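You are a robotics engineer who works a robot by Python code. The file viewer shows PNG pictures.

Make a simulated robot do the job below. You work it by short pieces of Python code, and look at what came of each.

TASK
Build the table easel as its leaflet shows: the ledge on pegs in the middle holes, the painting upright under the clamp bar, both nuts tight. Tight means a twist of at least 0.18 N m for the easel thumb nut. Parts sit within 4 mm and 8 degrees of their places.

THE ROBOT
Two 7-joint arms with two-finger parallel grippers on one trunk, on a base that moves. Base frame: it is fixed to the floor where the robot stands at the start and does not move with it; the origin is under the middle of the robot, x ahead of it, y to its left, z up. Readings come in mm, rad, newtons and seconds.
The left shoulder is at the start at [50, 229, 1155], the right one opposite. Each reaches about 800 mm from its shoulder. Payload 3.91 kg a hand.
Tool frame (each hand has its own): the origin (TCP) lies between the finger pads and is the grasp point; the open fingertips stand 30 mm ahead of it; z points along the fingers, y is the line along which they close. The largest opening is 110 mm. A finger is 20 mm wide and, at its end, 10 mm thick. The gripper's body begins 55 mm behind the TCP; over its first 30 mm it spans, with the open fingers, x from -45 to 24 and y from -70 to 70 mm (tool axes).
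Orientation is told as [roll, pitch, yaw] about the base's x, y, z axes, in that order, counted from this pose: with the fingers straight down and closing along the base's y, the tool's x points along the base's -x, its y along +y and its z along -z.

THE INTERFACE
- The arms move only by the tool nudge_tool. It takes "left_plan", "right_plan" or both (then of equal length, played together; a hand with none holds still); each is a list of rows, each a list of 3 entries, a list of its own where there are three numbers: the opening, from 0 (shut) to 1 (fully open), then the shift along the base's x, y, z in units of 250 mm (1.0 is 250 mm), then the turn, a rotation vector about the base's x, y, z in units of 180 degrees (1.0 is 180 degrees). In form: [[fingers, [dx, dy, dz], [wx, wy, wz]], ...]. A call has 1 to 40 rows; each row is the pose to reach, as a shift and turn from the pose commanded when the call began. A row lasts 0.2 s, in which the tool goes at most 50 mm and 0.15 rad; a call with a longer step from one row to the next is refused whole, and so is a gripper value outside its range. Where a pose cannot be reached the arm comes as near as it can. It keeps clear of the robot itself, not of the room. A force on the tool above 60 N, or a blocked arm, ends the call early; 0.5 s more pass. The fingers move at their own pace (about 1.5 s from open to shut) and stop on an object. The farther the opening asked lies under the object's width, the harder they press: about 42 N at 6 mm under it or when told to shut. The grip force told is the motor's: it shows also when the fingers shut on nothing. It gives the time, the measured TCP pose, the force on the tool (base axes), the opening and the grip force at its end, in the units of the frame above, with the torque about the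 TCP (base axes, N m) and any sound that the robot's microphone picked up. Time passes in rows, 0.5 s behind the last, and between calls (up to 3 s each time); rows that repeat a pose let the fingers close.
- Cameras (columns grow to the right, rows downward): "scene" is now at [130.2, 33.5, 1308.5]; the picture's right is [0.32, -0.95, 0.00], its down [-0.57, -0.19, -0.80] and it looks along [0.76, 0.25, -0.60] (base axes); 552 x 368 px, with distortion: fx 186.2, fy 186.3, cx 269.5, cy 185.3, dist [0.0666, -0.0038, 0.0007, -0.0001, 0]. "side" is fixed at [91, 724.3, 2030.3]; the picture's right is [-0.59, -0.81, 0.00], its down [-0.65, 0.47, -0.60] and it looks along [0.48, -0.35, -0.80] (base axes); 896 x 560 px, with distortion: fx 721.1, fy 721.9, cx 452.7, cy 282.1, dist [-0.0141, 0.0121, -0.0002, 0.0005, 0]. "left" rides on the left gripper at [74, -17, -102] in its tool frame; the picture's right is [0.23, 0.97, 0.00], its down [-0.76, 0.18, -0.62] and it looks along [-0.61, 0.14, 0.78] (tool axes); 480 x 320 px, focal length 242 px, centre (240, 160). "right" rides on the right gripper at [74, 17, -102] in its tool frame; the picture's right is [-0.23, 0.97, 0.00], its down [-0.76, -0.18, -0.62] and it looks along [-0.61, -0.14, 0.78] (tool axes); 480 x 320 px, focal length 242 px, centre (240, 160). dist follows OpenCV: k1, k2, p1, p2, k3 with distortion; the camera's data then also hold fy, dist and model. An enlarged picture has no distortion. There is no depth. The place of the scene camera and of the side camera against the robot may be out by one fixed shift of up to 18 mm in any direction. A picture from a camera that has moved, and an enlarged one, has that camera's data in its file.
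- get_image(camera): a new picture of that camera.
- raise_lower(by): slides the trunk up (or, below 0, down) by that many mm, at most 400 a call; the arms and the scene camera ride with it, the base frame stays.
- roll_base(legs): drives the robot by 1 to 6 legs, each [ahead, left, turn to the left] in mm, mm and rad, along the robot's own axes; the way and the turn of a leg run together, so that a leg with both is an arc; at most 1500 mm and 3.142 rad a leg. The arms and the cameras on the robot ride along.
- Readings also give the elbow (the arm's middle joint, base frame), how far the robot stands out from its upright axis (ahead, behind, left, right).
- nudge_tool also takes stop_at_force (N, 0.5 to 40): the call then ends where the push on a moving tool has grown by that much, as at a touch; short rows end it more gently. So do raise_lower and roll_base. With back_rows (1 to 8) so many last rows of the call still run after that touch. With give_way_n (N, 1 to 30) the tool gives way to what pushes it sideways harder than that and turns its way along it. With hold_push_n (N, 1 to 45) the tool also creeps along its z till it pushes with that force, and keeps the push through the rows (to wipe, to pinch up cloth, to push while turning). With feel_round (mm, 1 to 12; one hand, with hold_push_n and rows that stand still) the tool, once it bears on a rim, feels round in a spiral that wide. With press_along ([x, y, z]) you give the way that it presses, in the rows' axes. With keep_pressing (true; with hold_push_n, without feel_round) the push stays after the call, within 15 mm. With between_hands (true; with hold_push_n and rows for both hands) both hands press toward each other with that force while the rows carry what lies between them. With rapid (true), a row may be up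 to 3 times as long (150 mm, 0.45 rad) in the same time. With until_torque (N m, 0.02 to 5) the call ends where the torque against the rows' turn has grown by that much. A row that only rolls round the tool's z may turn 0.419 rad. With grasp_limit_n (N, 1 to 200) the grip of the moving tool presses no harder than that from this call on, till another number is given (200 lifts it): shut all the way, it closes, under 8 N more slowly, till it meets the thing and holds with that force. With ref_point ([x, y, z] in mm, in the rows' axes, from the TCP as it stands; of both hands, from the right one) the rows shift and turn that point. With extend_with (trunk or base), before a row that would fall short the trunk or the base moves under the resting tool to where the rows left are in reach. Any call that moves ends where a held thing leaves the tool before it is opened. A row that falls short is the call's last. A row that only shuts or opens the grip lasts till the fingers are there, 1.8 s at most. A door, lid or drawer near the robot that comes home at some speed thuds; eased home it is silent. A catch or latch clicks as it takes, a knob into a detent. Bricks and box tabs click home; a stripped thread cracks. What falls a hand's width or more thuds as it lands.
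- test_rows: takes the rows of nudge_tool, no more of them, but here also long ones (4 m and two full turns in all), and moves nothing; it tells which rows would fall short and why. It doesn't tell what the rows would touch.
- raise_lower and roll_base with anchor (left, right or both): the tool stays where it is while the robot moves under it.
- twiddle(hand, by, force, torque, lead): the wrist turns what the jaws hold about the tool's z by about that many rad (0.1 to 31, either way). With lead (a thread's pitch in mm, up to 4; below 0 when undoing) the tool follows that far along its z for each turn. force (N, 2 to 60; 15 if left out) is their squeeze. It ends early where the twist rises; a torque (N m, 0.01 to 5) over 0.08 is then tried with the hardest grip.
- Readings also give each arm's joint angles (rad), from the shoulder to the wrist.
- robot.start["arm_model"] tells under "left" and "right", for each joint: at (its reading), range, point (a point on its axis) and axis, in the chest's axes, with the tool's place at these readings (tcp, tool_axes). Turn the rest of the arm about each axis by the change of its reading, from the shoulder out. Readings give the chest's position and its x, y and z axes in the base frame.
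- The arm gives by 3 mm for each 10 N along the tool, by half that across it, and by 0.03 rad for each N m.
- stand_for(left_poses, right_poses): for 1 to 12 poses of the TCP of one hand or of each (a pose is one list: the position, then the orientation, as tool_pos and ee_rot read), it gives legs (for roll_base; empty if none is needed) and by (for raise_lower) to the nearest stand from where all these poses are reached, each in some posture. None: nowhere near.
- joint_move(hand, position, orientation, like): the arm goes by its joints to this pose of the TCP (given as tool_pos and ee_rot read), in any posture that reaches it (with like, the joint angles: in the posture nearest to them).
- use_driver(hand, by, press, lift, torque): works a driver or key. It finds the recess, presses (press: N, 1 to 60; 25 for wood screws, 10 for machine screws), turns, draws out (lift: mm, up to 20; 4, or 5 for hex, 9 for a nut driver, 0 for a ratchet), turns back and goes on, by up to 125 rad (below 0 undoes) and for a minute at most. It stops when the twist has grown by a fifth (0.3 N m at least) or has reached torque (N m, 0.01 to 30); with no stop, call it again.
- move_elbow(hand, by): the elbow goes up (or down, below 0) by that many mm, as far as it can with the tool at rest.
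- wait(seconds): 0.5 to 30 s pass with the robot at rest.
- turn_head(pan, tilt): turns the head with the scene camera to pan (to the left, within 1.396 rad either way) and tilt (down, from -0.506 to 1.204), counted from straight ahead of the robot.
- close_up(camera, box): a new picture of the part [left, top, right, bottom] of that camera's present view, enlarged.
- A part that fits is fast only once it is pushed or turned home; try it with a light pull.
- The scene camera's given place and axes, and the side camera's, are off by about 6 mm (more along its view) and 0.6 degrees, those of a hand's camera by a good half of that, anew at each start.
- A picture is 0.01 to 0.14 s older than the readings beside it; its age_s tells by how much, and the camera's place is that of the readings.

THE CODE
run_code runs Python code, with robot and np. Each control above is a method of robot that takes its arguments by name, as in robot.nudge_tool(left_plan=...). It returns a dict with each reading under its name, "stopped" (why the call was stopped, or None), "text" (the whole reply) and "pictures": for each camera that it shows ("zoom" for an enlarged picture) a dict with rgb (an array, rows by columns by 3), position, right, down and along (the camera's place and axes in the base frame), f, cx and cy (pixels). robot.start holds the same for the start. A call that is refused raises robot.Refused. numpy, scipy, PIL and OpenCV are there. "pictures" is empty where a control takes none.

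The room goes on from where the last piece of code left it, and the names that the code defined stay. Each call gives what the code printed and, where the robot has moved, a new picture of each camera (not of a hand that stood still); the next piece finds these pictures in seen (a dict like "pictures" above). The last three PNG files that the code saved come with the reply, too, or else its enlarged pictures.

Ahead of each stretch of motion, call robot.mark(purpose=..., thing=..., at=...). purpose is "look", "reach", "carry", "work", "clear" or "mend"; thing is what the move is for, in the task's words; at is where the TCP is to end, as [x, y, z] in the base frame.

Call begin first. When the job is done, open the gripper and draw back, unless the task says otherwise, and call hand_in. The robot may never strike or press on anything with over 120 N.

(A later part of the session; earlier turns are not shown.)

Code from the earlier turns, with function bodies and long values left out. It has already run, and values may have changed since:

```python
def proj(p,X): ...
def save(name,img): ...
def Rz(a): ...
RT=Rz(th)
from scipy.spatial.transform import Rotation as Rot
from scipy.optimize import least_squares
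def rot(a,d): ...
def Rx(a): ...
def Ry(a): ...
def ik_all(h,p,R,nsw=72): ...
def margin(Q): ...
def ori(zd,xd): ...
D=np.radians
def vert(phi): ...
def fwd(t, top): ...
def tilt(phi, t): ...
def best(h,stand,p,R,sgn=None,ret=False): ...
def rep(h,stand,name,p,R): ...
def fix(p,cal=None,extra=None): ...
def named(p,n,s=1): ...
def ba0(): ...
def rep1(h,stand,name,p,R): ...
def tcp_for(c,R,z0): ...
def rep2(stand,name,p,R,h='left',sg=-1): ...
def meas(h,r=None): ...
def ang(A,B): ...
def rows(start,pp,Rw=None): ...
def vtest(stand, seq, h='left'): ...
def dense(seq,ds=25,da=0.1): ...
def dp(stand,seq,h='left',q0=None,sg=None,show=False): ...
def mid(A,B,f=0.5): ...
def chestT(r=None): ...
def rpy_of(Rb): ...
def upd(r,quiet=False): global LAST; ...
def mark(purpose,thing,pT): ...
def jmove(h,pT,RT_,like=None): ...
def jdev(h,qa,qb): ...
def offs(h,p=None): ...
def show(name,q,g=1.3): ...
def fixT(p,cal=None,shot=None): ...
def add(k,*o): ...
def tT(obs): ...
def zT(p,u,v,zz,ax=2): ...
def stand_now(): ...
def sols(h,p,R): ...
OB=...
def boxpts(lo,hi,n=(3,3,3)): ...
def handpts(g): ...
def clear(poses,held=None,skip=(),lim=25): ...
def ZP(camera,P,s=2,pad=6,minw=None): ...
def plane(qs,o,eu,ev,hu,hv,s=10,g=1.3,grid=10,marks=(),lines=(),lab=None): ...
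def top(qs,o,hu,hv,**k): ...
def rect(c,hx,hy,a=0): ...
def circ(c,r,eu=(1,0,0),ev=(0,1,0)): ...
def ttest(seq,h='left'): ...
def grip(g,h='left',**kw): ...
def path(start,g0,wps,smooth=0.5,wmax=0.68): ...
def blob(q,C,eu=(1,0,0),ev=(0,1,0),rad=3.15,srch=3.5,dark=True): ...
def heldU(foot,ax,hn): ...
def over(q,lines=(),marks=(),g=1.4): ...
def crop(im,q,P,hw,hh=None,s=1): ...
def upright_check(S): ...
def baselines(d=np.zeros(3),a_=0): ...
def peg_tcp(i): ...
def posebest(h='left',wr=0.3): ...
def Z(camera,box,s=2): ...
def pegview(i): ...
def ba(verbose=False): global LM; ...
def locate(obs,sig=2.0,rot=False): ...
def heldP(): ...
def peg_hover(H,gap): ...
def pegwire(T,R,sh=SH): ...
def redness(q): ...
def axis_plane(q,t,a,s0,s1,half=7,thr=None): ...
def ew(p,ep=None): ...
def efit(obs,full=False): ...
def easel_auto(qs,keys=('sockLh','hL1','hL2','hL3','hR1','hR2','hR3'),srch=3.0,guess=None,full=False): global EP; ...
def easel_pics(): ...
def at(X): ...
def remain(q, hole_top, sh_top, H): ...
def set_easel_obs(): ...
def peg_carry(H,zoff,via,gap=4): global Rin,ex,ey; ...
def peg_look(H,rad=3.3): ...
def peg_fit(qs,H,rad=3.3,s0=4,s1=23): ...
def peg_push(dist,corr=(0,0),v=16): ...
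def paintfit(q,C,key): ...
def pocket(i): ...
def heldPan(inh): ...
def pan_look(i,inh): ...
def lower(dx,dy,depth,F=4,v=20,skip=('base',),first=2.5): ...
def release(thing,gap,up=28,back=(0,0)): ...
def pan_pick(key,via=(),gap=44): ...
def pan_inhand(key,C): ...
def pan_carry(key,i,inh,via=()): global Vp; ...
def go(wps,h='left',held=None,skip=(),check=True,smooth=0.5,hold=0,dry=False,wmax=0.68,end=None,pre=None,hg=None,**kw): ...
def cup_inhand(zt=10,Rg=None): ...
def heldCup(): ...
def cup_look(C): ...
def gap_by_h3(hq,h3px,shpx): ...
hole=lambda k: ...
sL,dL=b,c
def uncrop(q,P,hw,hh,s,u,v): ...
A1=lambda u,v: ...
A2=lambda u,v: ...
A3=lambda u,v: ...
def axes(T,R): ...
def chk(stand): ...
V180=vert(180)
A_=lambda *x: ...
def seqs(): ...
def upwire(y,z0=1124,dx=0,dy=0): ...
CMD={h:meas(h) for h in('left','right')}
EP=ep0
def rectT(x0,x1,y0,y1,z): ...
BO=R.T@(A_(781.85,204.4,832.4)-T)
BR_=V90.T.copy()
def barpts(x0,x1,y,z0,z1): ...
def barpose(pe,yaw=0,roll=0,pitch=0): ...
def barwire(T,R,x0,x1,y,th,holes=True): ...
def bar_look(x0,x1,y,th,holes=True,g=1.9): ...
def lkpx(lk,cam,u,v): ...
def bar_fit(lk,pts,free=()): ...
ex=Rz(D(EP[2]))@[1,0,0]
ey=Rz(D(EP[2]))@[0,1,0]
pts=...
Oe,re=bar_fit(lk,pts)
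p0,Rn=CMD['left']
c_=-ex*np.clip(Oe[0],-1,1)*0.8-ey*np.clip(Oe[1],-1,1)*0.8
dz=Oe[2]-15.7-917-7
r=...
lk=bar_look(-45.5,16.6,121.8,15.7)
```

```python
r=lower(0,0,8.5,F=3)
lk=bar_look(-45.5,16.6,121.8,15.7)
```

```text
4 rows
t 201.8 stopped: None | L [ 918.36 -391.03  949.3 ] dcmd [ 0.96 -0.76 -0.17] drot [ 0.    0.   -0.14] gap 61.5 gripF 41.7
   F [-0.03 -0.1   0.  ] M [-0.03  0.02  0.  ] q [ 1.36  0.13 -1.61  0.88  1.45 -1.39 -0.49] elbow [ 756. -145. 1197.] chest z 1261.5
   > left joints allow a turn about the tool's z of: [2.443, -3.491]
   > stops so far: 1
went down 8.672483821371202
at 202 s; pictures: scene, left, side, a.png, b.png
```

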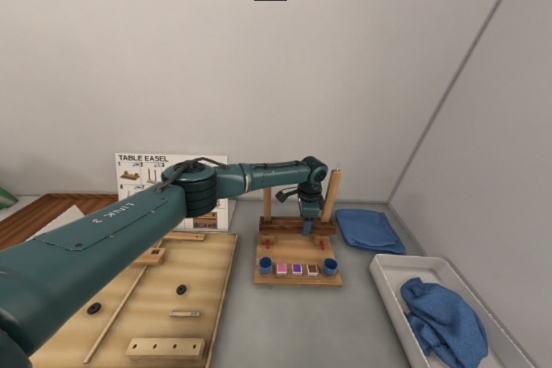

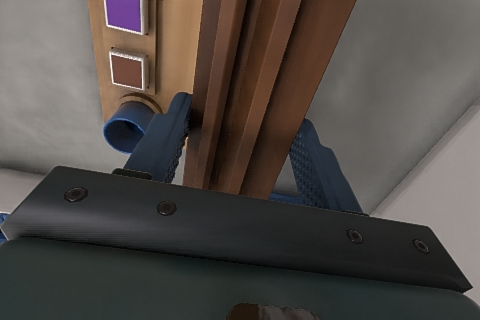

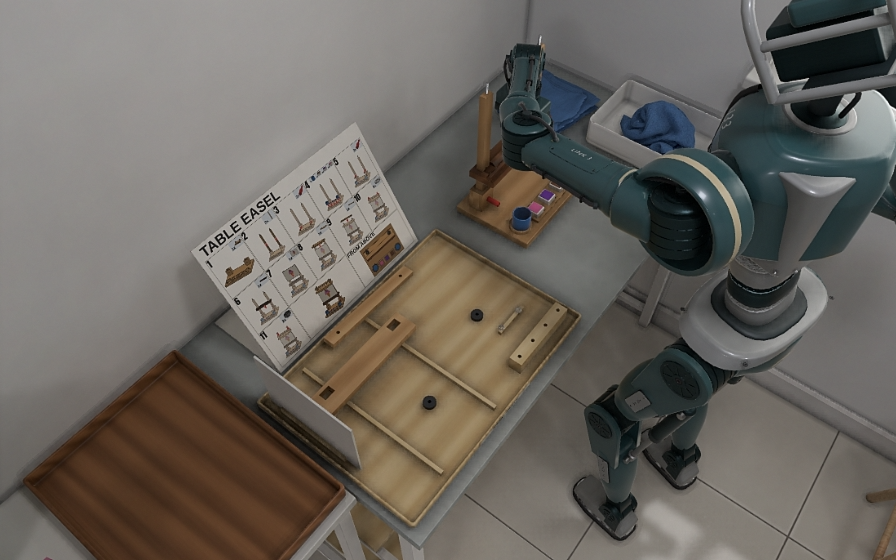

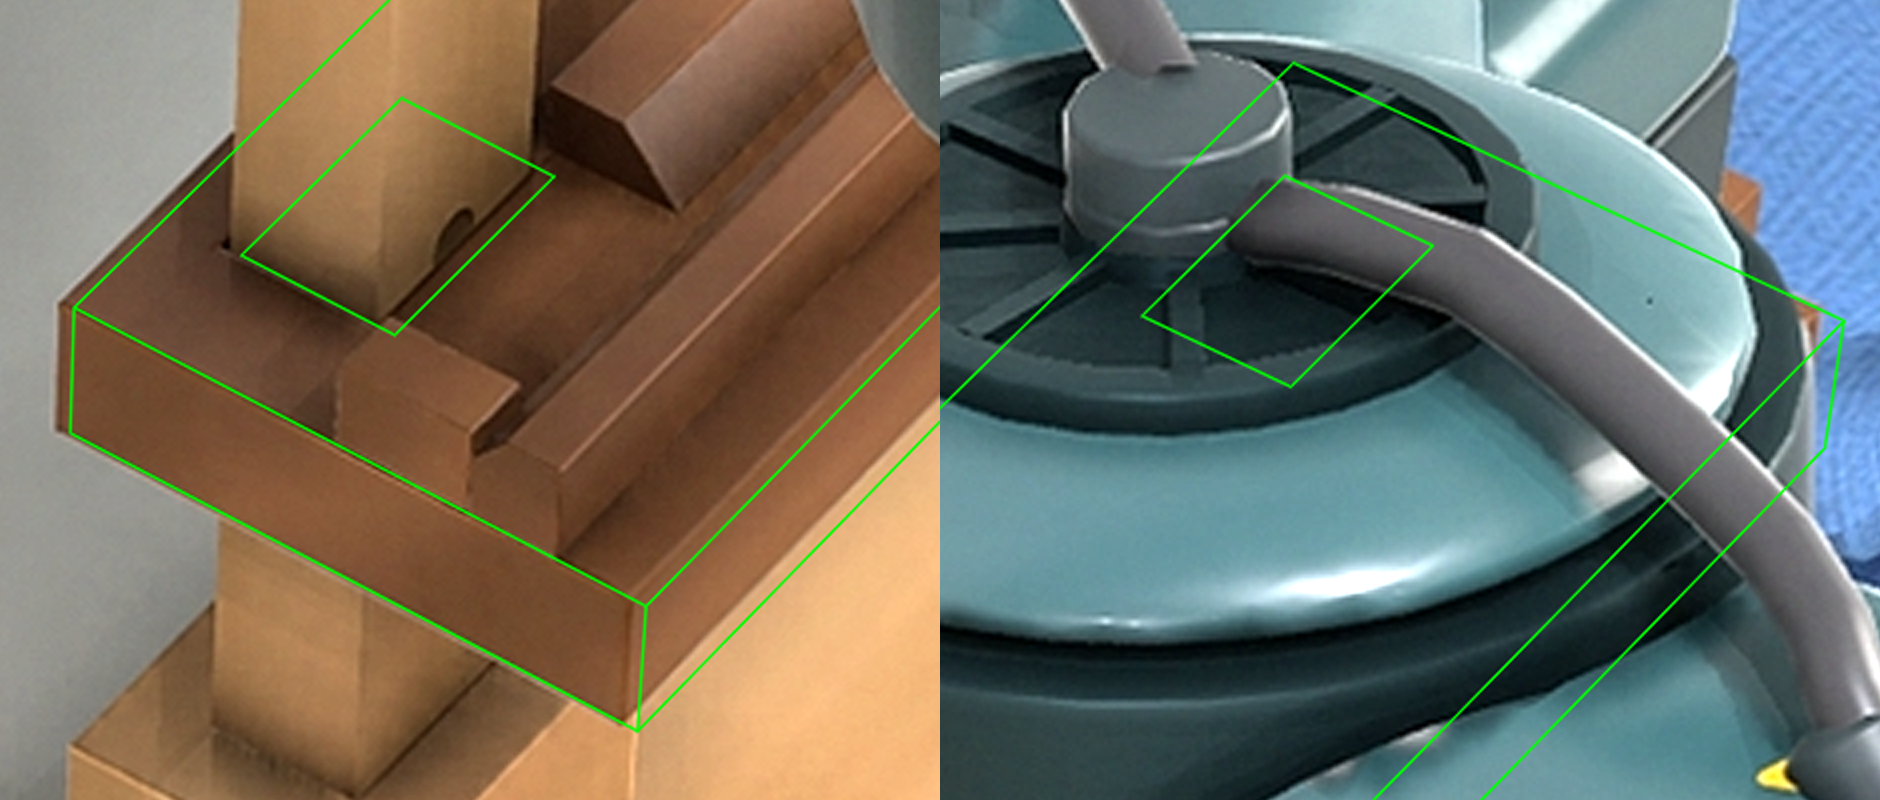

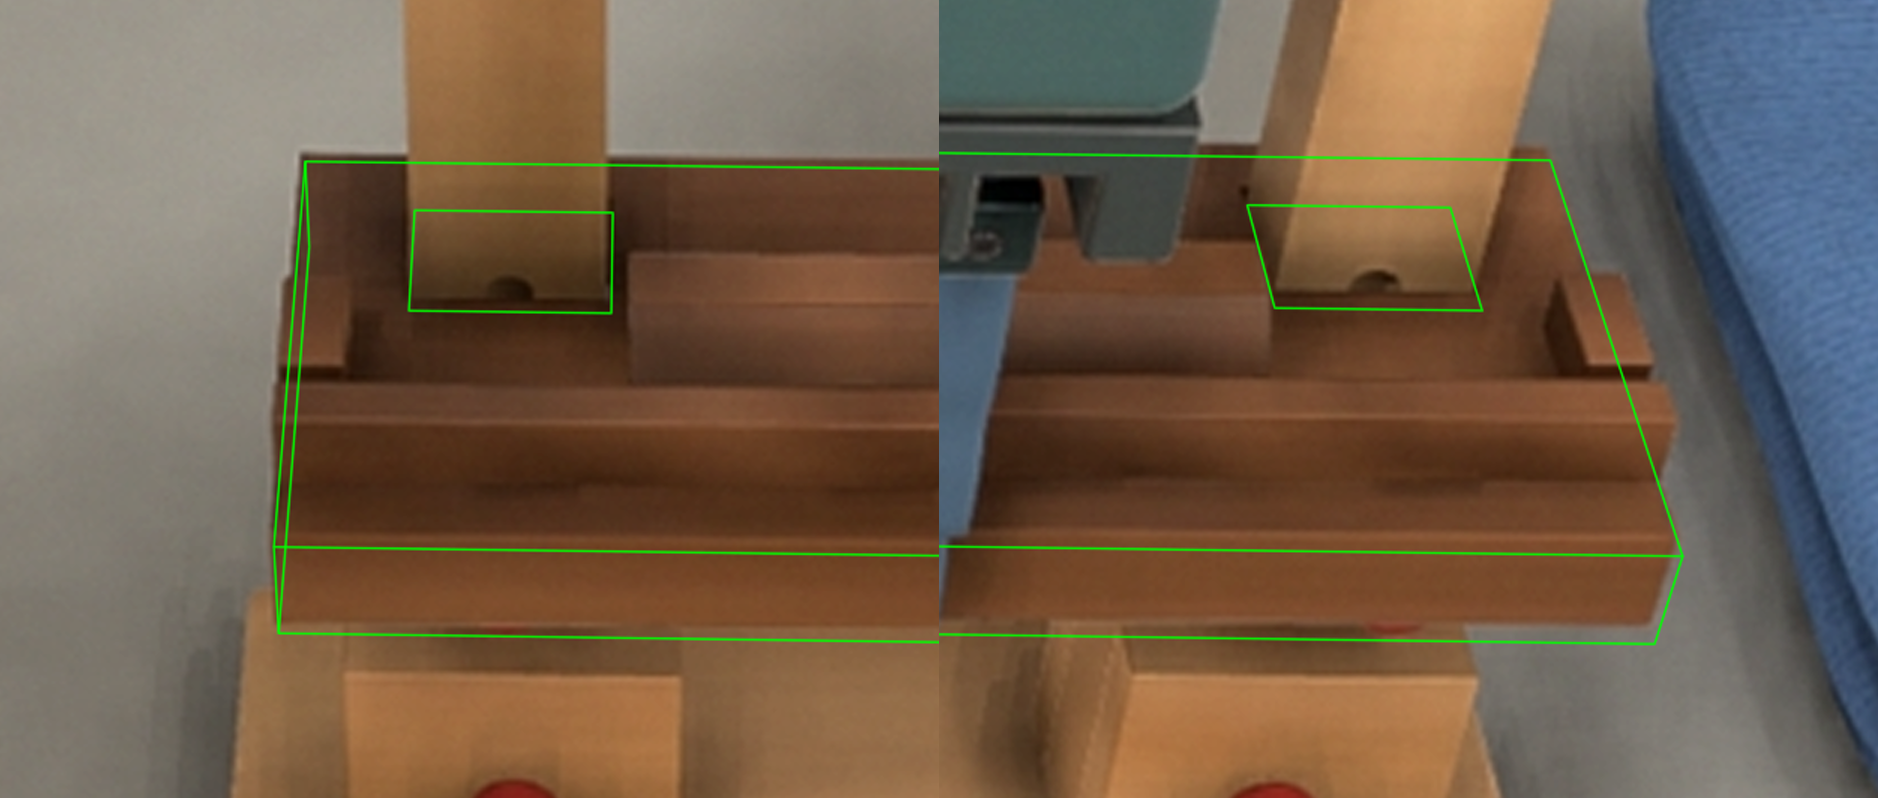

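```python
pa=ZP('side',[[724,364,964],[948,364,964],[724,364,805],[948,364,805]],2,pad=10);show('a.png',pa,1.5)
pb=ZP('scene',[[724,364,964],[948,364,964],[724,364,805],[948,364,805]],3,pad=10);show('b.png',pb,1.3)
```

```text
at 202 s; pictures: a.png, b.png
```

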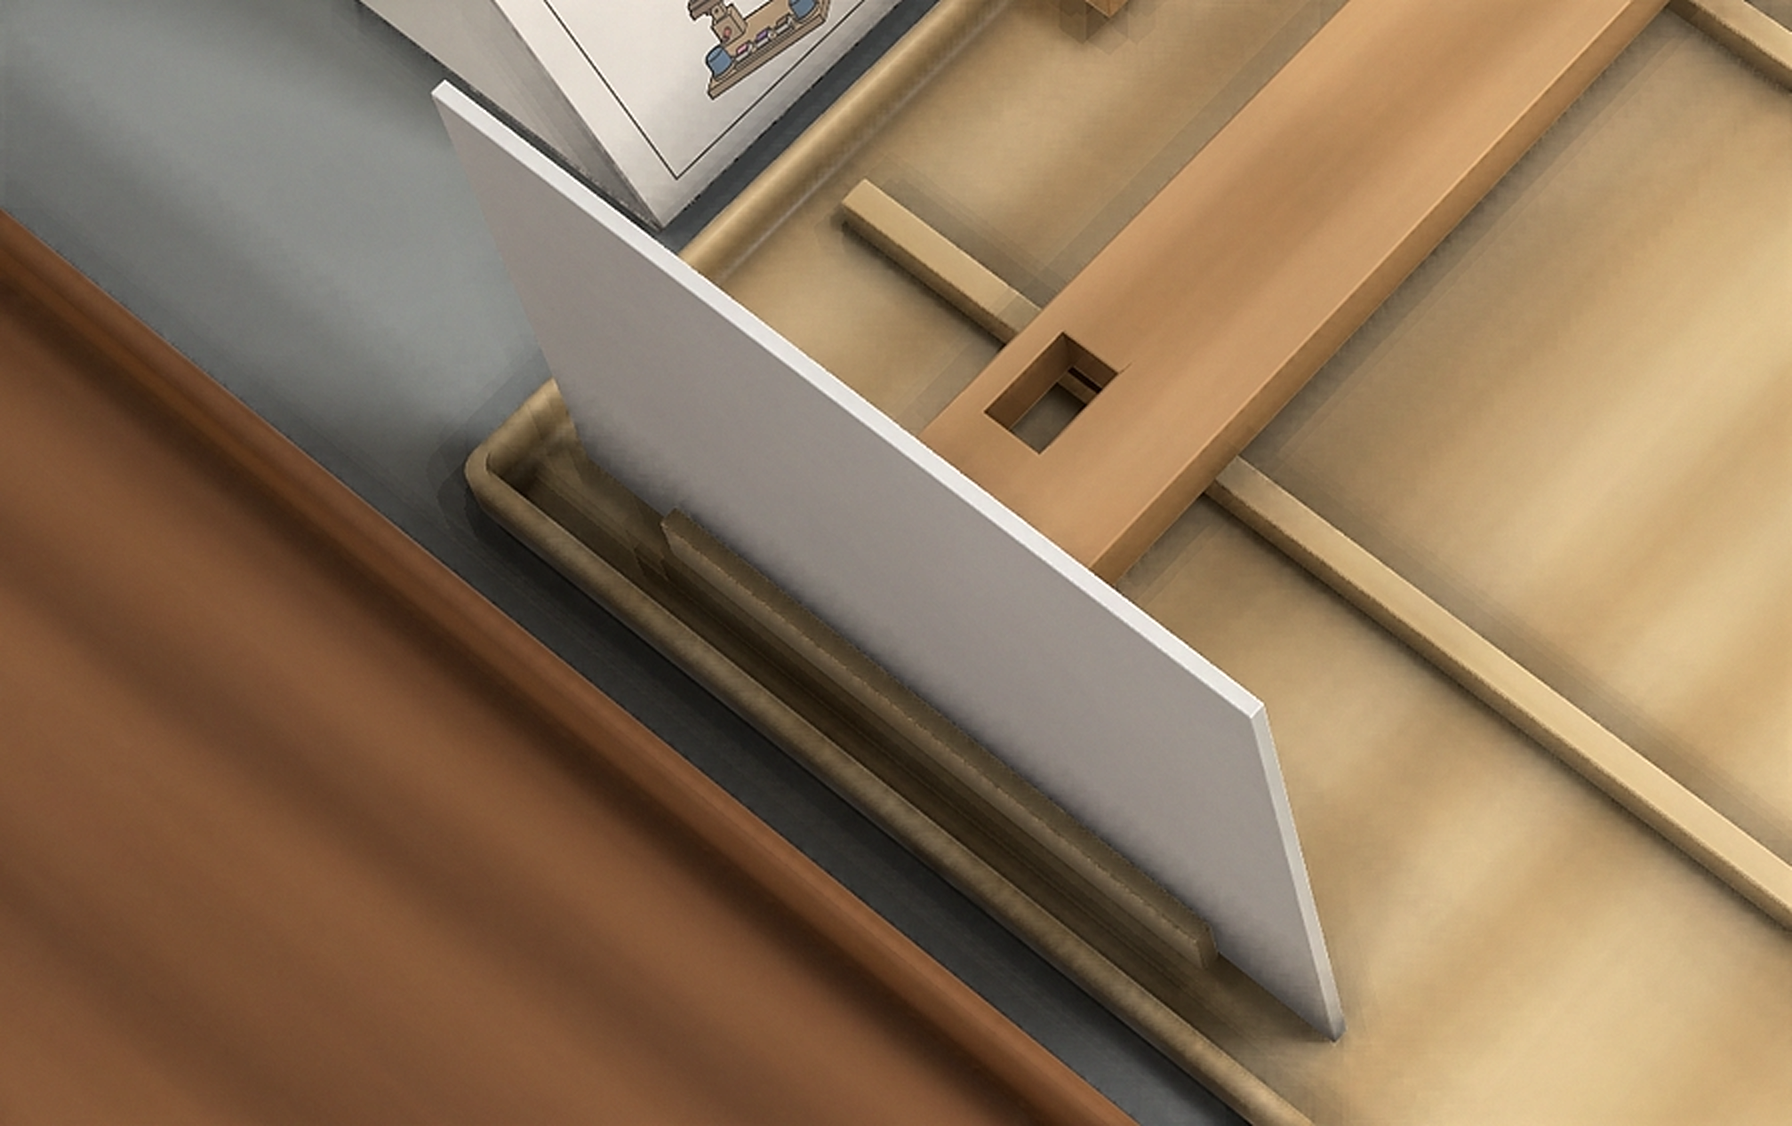

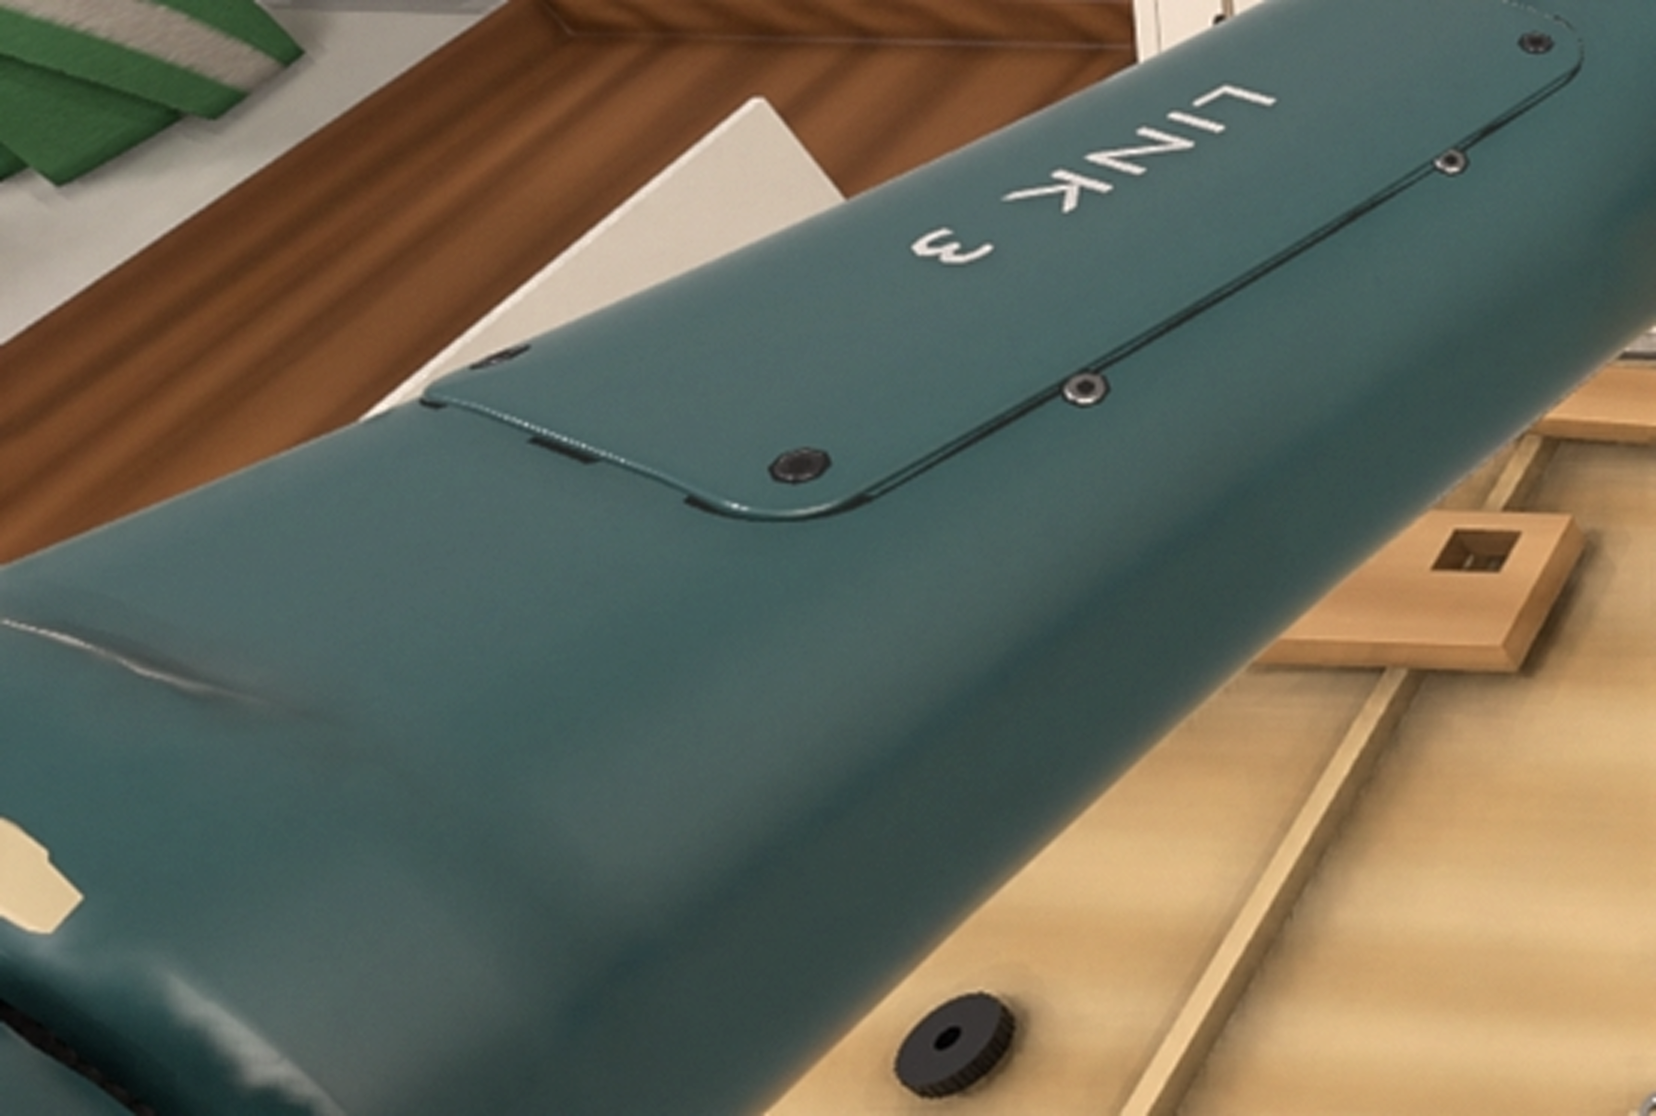

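```python
X1,e=tT([(pa,444,81),(pb,763,98)]);print('far top face',X1,e)
X2,e=tT([(pa,432,93),(pb,753,97)]);print('far top back',X2,e)
zt=(X1[2]+X2[2])/2
for k,uv,z in [('near top face',(1265,704),zt),('near top back',(1253,716),zt),('near bottom back',(1336,1042),804.9),('near bottom face',(1346,1030),804.9),('far bottom back',(584,450),804.9)]: print(k,zT(pa,*uv,z))
print('rack',zT(pa,1208,966,804.9),zT(pa,1197,938,374,1))
pc=ZP('scene',[[857,100,830]],3);show('b.png',pc,1.2)
for k,(s_,d_) in {'BR':((1572,514),(1009,84)),'FR':((1505,648),(1150,178)),'FRb':((1519,670),(1152,203)),'hBR':((1520,532),(997,130)),'hBL':((1455,530),(940,188)),'hFL':((1432,571),(984,218)),'hFR':((1499,572),(1042,159))}.items(): print(k,*tT([(pb,*s_),(dL,*d_)]))
```

```text
far top face [950.43 363.41 964.46] [0.2 0.2]
far top back [950.28 366.86 964.73] [0.4 0.4]
near top face [725.66 362.51 964.59]
near top back [725.79 365.72 964.59]
near bottom back [726.01 365.71 804.9 ]
near bottom face [726.12 362.45 804.9 ]
far bottom back [952.39 365.97 804.9 ]
rack [758.8  369.84 804.9 ] [753.19 374.   835.59]
BR [883.13  83.24 832.62] [0.3 0.3]
FR [831.91  82.29 830.4 ] [0. 0.]
FRb [831.93  82.07 817.1 ] [0. 0.]
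hBR [874.84  97.8  833.46] [0. 0.]
hBL [875.18 122.08 832.71] [0. 0.]
hFL [859.09 121.86 832.1 ] [0.1 0.1]
hFR [858.75  97.3  833.13] [0.1 0.1]
at 202 s; pictures: b.png
```

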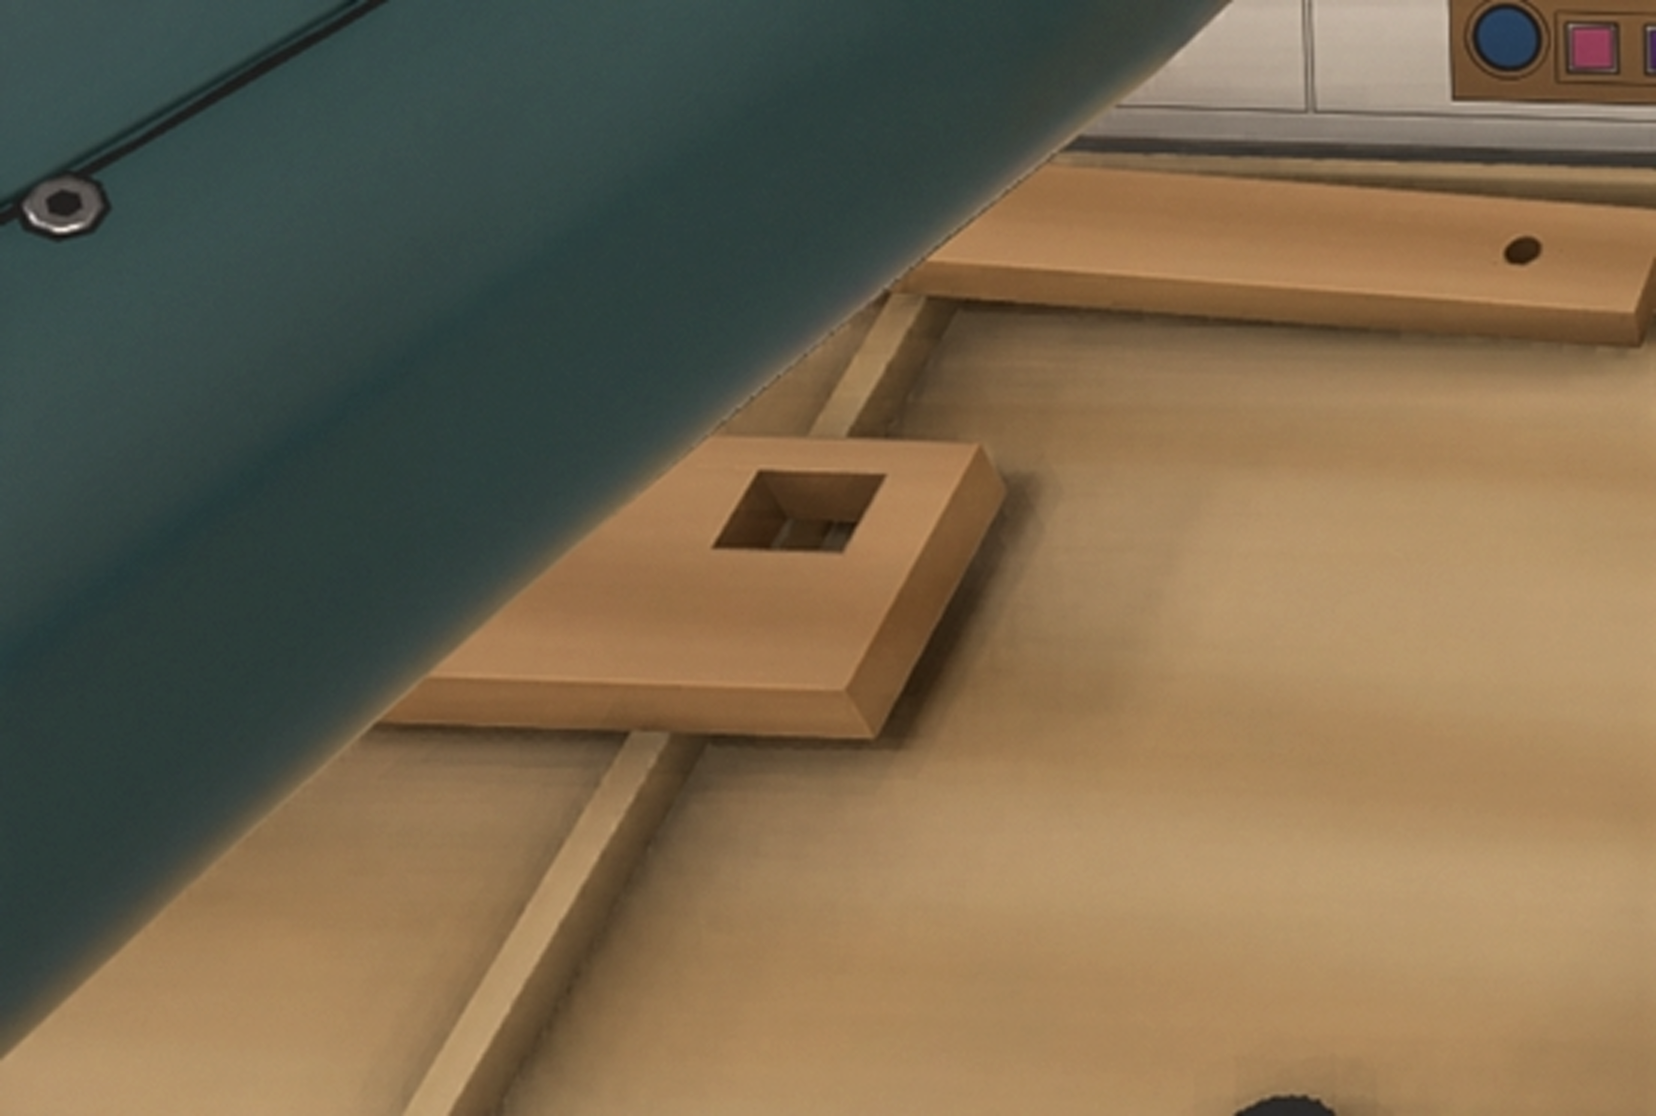

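```python
for k,(s_,d_) in {'BR':((979,443),(1009,84)),'FR':((847,689),(1150,178)),'hBR':((886,474),(997,130)),'hBL':((759,470),(940,188)),'hFL':((712,548),(984,218)),'hFR':((845,552),(1042,159))}.items(): print(k,*tT([(pc,*s_),(dL,*d_)]))
OB['painting']=([725,362,804],[951,367,965])
OB['ledgeE']=(ew([-46,-122,917])*1,ew([17,122,943])*1)
OB['ledgeE']=(np.minimum(*OB['ledgeE'])-[3,0,0],np.maximum(*OB['ledgeE'])+[3,0,0])
p0,Ra=CMD['left'];g=A_(837.8,364.3,968.5)
wps=[(p0+[-2,0,42],Ra,78,110),(p0+[-120,6,62],Ra,60,200),(A_(780,-120,1025),vert(110),32,240),(A_(805,220,1035),vert(168),32,240),(g+[-2,-5,55],V180,32,170),(g+[0,0,30],V180,32,90),(g,V180,32,55)]
mark('clear','ledge',p0+[-120,6,62])
pp=go(wps,pre=78,dry=True)
```

```text
BR [883.13  83.14 832.3 ] [0.2 0.2]
FR [831.67  82.79 831.63] [0.3 0.3]
hBR [875.43  97.36 832.66] [0.2 0.2]
hBL [875.32 122.03 832.7 ] [0.2 0.2]
hFL [858.86 122.08 832.58] [0.1 0.1]
hFR [859.06  96.94 832.3 ] [0. 0.]
near: {'upR': (2.8, 0, (0, 0, -190)), 'upL': (9.6, 0, (84, -19, -115)), 'ledgeE': (5.2, 1, (10, 39, 30))}
30 rows
at 202 s; pictures: scene, side
```

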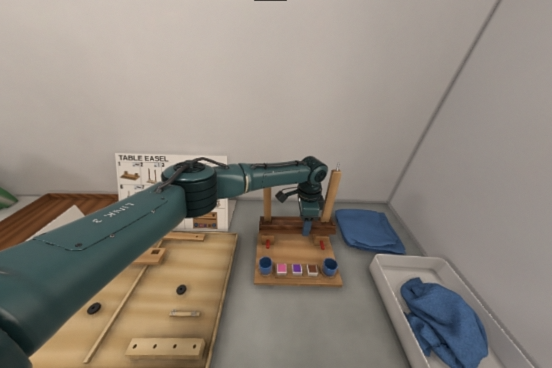

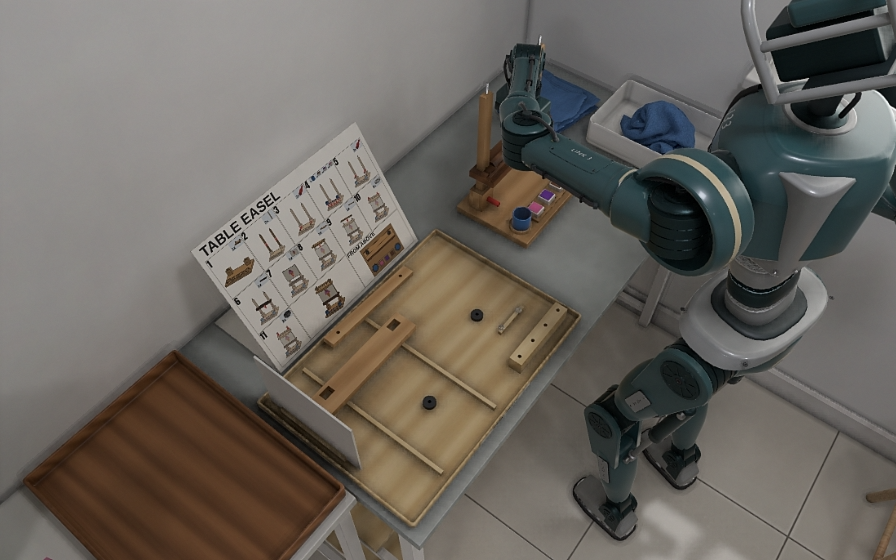

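```python
t_=p0+[-95,5,58]
mark('clear','ledge',t_)
r=go([(p0+[-1,0,42],Ra,78,110),(t_,Ra,78,190)],pre=78,smooth=0.4)
wps=[(A_(785,-300,1015),Ra,50,200),(A_(775,-100,1028),vert(112),32,240),(A_(805,220,1035),vert(168),32,240),(g+[-2,-5,55],V180,32,170),(g+[0,0,30],V180,32,90),(g,V180,32,50)]
mark('reach','painting',g)
r=go(wps,hold=1)
lq=Z('left',[150,0,350,200],3)
PW=[rectT(725.8,950.4,362.7,366.2,964.6),rectT(725.8,950.4,362.7,366.2,804.9)]
save('a.png',over(lq,PW,g=1.1))
pa=ZP('side',[[724,364,964],[948,364,964],[838,364,1000]],2,pad=10);save('b.png',over(pa,PW,g=1.4))
```

```text
near: {'upR': (2.7, 0, (0, 0, -190)), 'upL': (9.5, 0, (84, -19, -115)), 'ledgeE': (5.8, 1, (10, 39, 30))}
8 rows
t 204.1 stopped: None | L [ 823.98 -385.71 1009.3 ] dcmd [ 1.59 -0.44  1.83] drot [-0.11 -0.17  0.09] gap 78.4 gripF 0.0
   F [1.02 0.64 0.1 ] M [-0.02 -0.    0.03] q [ 1.45  0.3  -1.6   1.46  1.46 -1.5  -0.09] elbow [ 767.  -92. 1226.] chest z 1261.3
   > left joints allow a turn about the tool's z of: [2.793, -3.142]
   > stops so far: 1
26 rows
t 209.4 stopped: None | L [840.27 363.94 969.9 ] dcmd [ 2.47 -0.36  1.4 ] drot [-0.11  0.17  0.17] gap 32.3 gripF 0.1
   F [-0.91 -0.25 -0.4 ] M [-0.03  0.02 -0.03] q [ 1.21  1.42 -1.63  0.63  1.89 -1.29 -0.55] elbow [ 604.  198. 1239.] chest z 1261.7
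   > left joints allow a turn about the tool's z of: [2.443, -3.491]
   > stops so far: 1
at 209 s; pictures: scene, left, side, a.png, b.png
```

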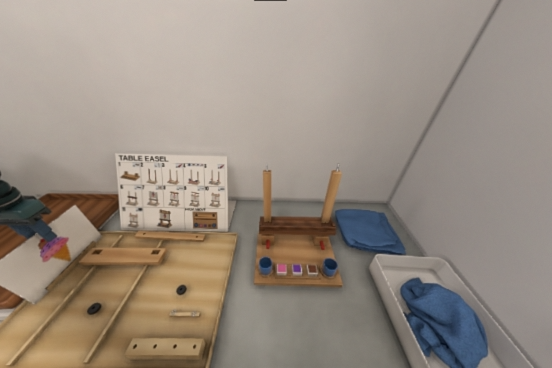

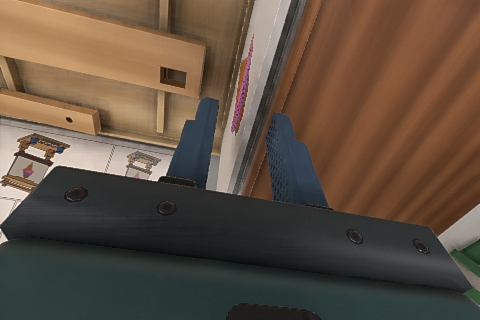

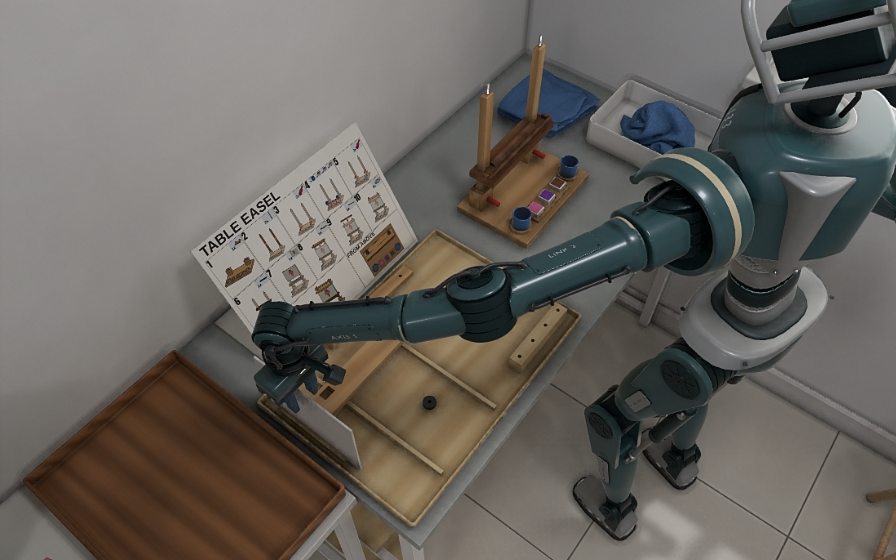

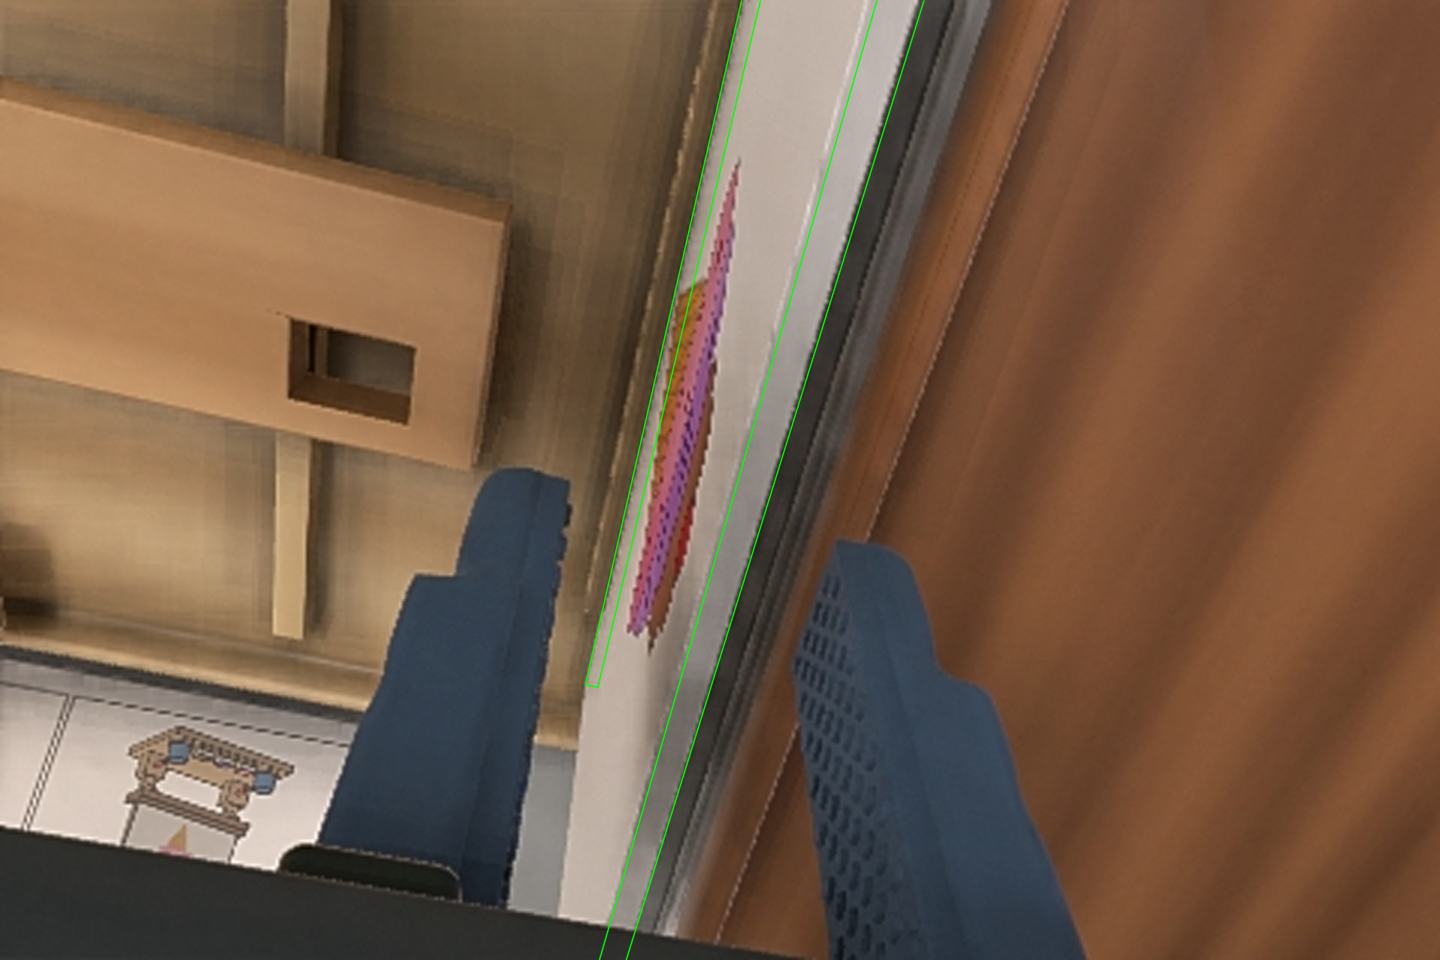

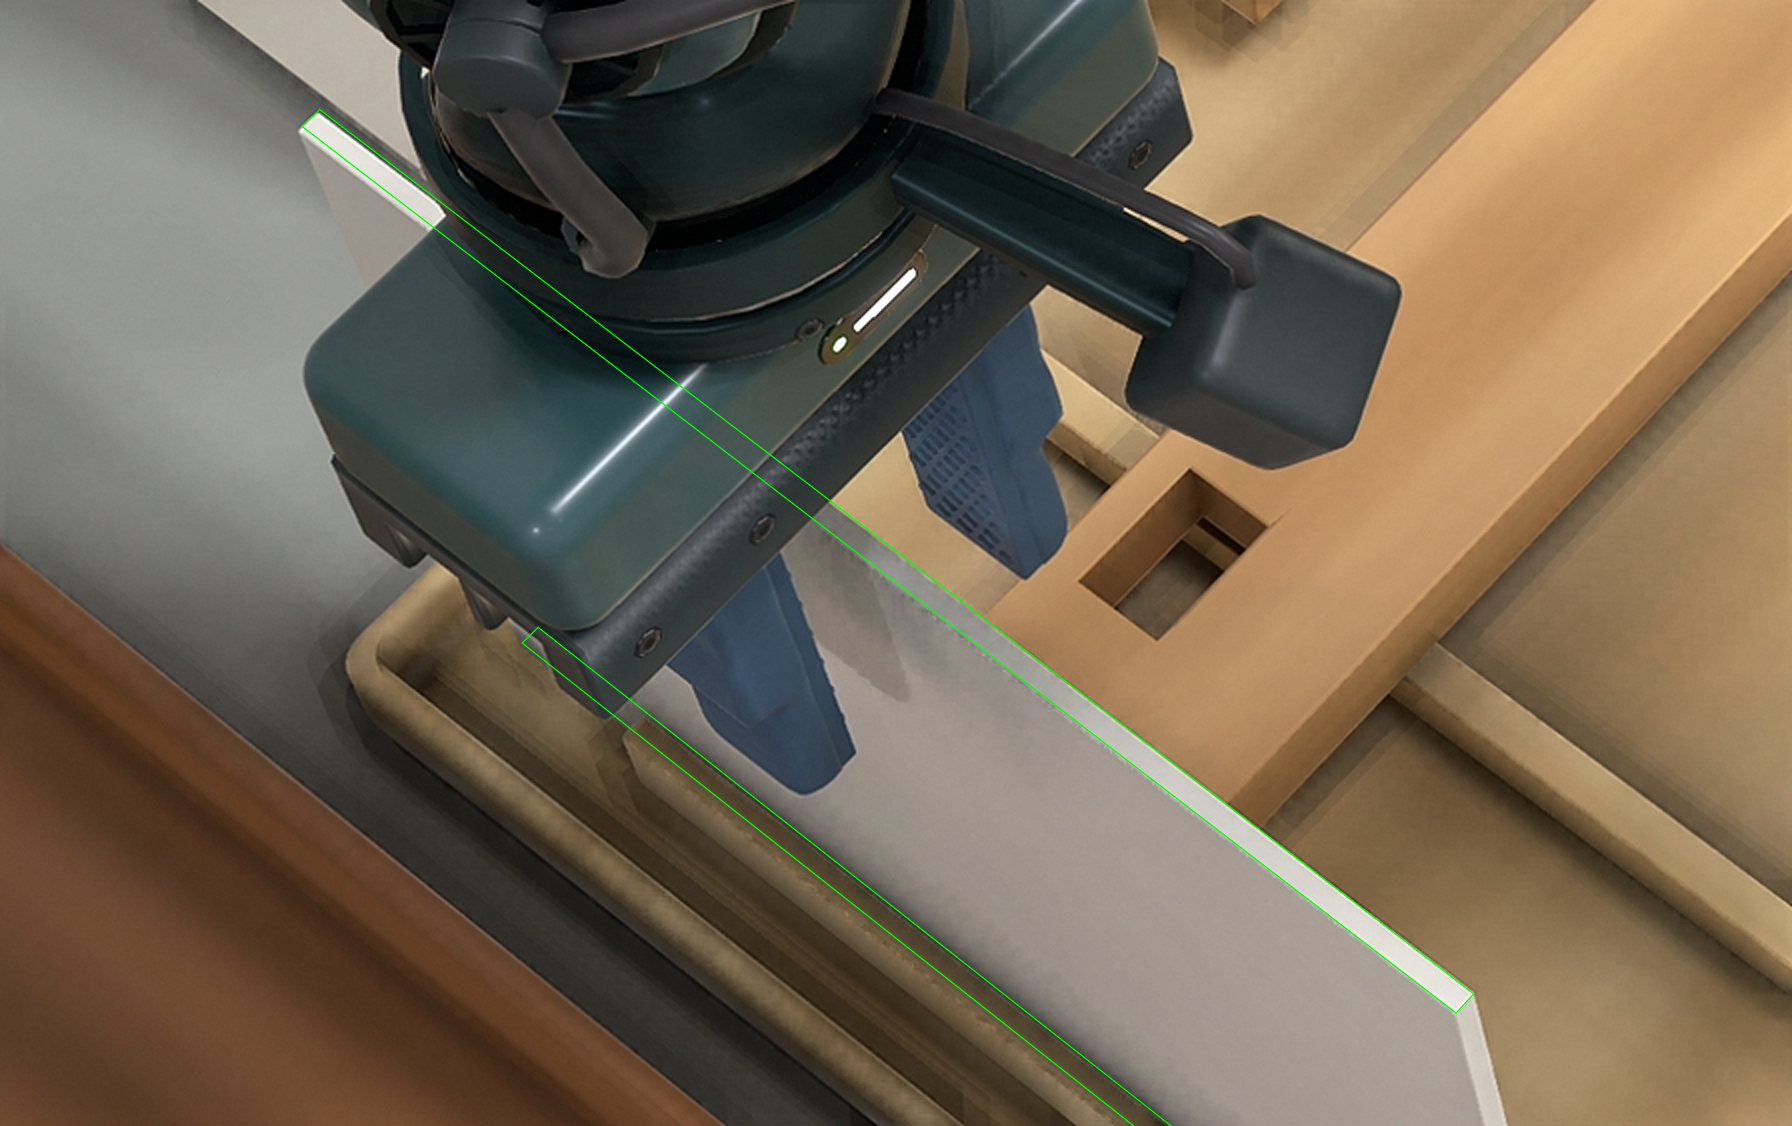

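```python
r=grip(0)
lq=Z('left',[150,0,350,200],3)
pa=ZP('side',[[724,364,964],[948,364,964],[838,364,1000]],2,pad=10)
def ewire(Oe,x0,x1,y,th):
    f=lambda P:np.array([ew(p+Oe) for p in P])
    return [f(rectT(x0,x1,-y,y,0)),f(np.array([[x0,-y,0],[x0,-y,-th],[x0,y,-th],[x0,y,0]])),f(np.array([[x0,y,-th],[x1,y,-th],[x1,y,0]]))]
def easel_look(Oe,Wp,g=1.9,dx=-12,dz=-12):
    out=[]
    for cam,s in(('side',2),('scene',3)):
        row=[]
        for sy in(1,-1):
            Pc=ew(A_(*Oe)+[dx,sy*100,dz]);q=ZP(cam,[Pc],s);out.append((q,Pc));k=2 if cam=='side' else 1.5
            row.append(crop(over(q,Wp,g=g if cam=='side' else 1.4),q,Pc,int(470/k),int(400/k),k))
        save('a.png' if cam=='side' else 'b.png',np.hstack(row))
    return out
lk=easel_look([0,0,932.7],ewire(A_(0,0,932.7),-45.5,16.6,121.8,15.7))
save('c.png',over(lq,PW,g=1.1))
```

```text
t 210.2 stopped: None | L [840.43 363.79 969.8 ] dcmd [ 2.63 -0.51  1.3 ] drot [-0.17 -0.11  0.12] gap 3.5 gripF 41.7
   F [0.22 0.04 0.1 ] M [-0.03 -0.04 -0.04] q [ 1.21  1.43 -1.63  0.64  1.89 -1.28 -0.55] elbow [ 601.  202. 1240.] chest z 1261.7
   > left joints allow a turn about the tool's z of: [2.443, -3.491]
   > stops so far: 1
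at 210 s; pictures: scene, left, side, a.png, b.png, c.png
```

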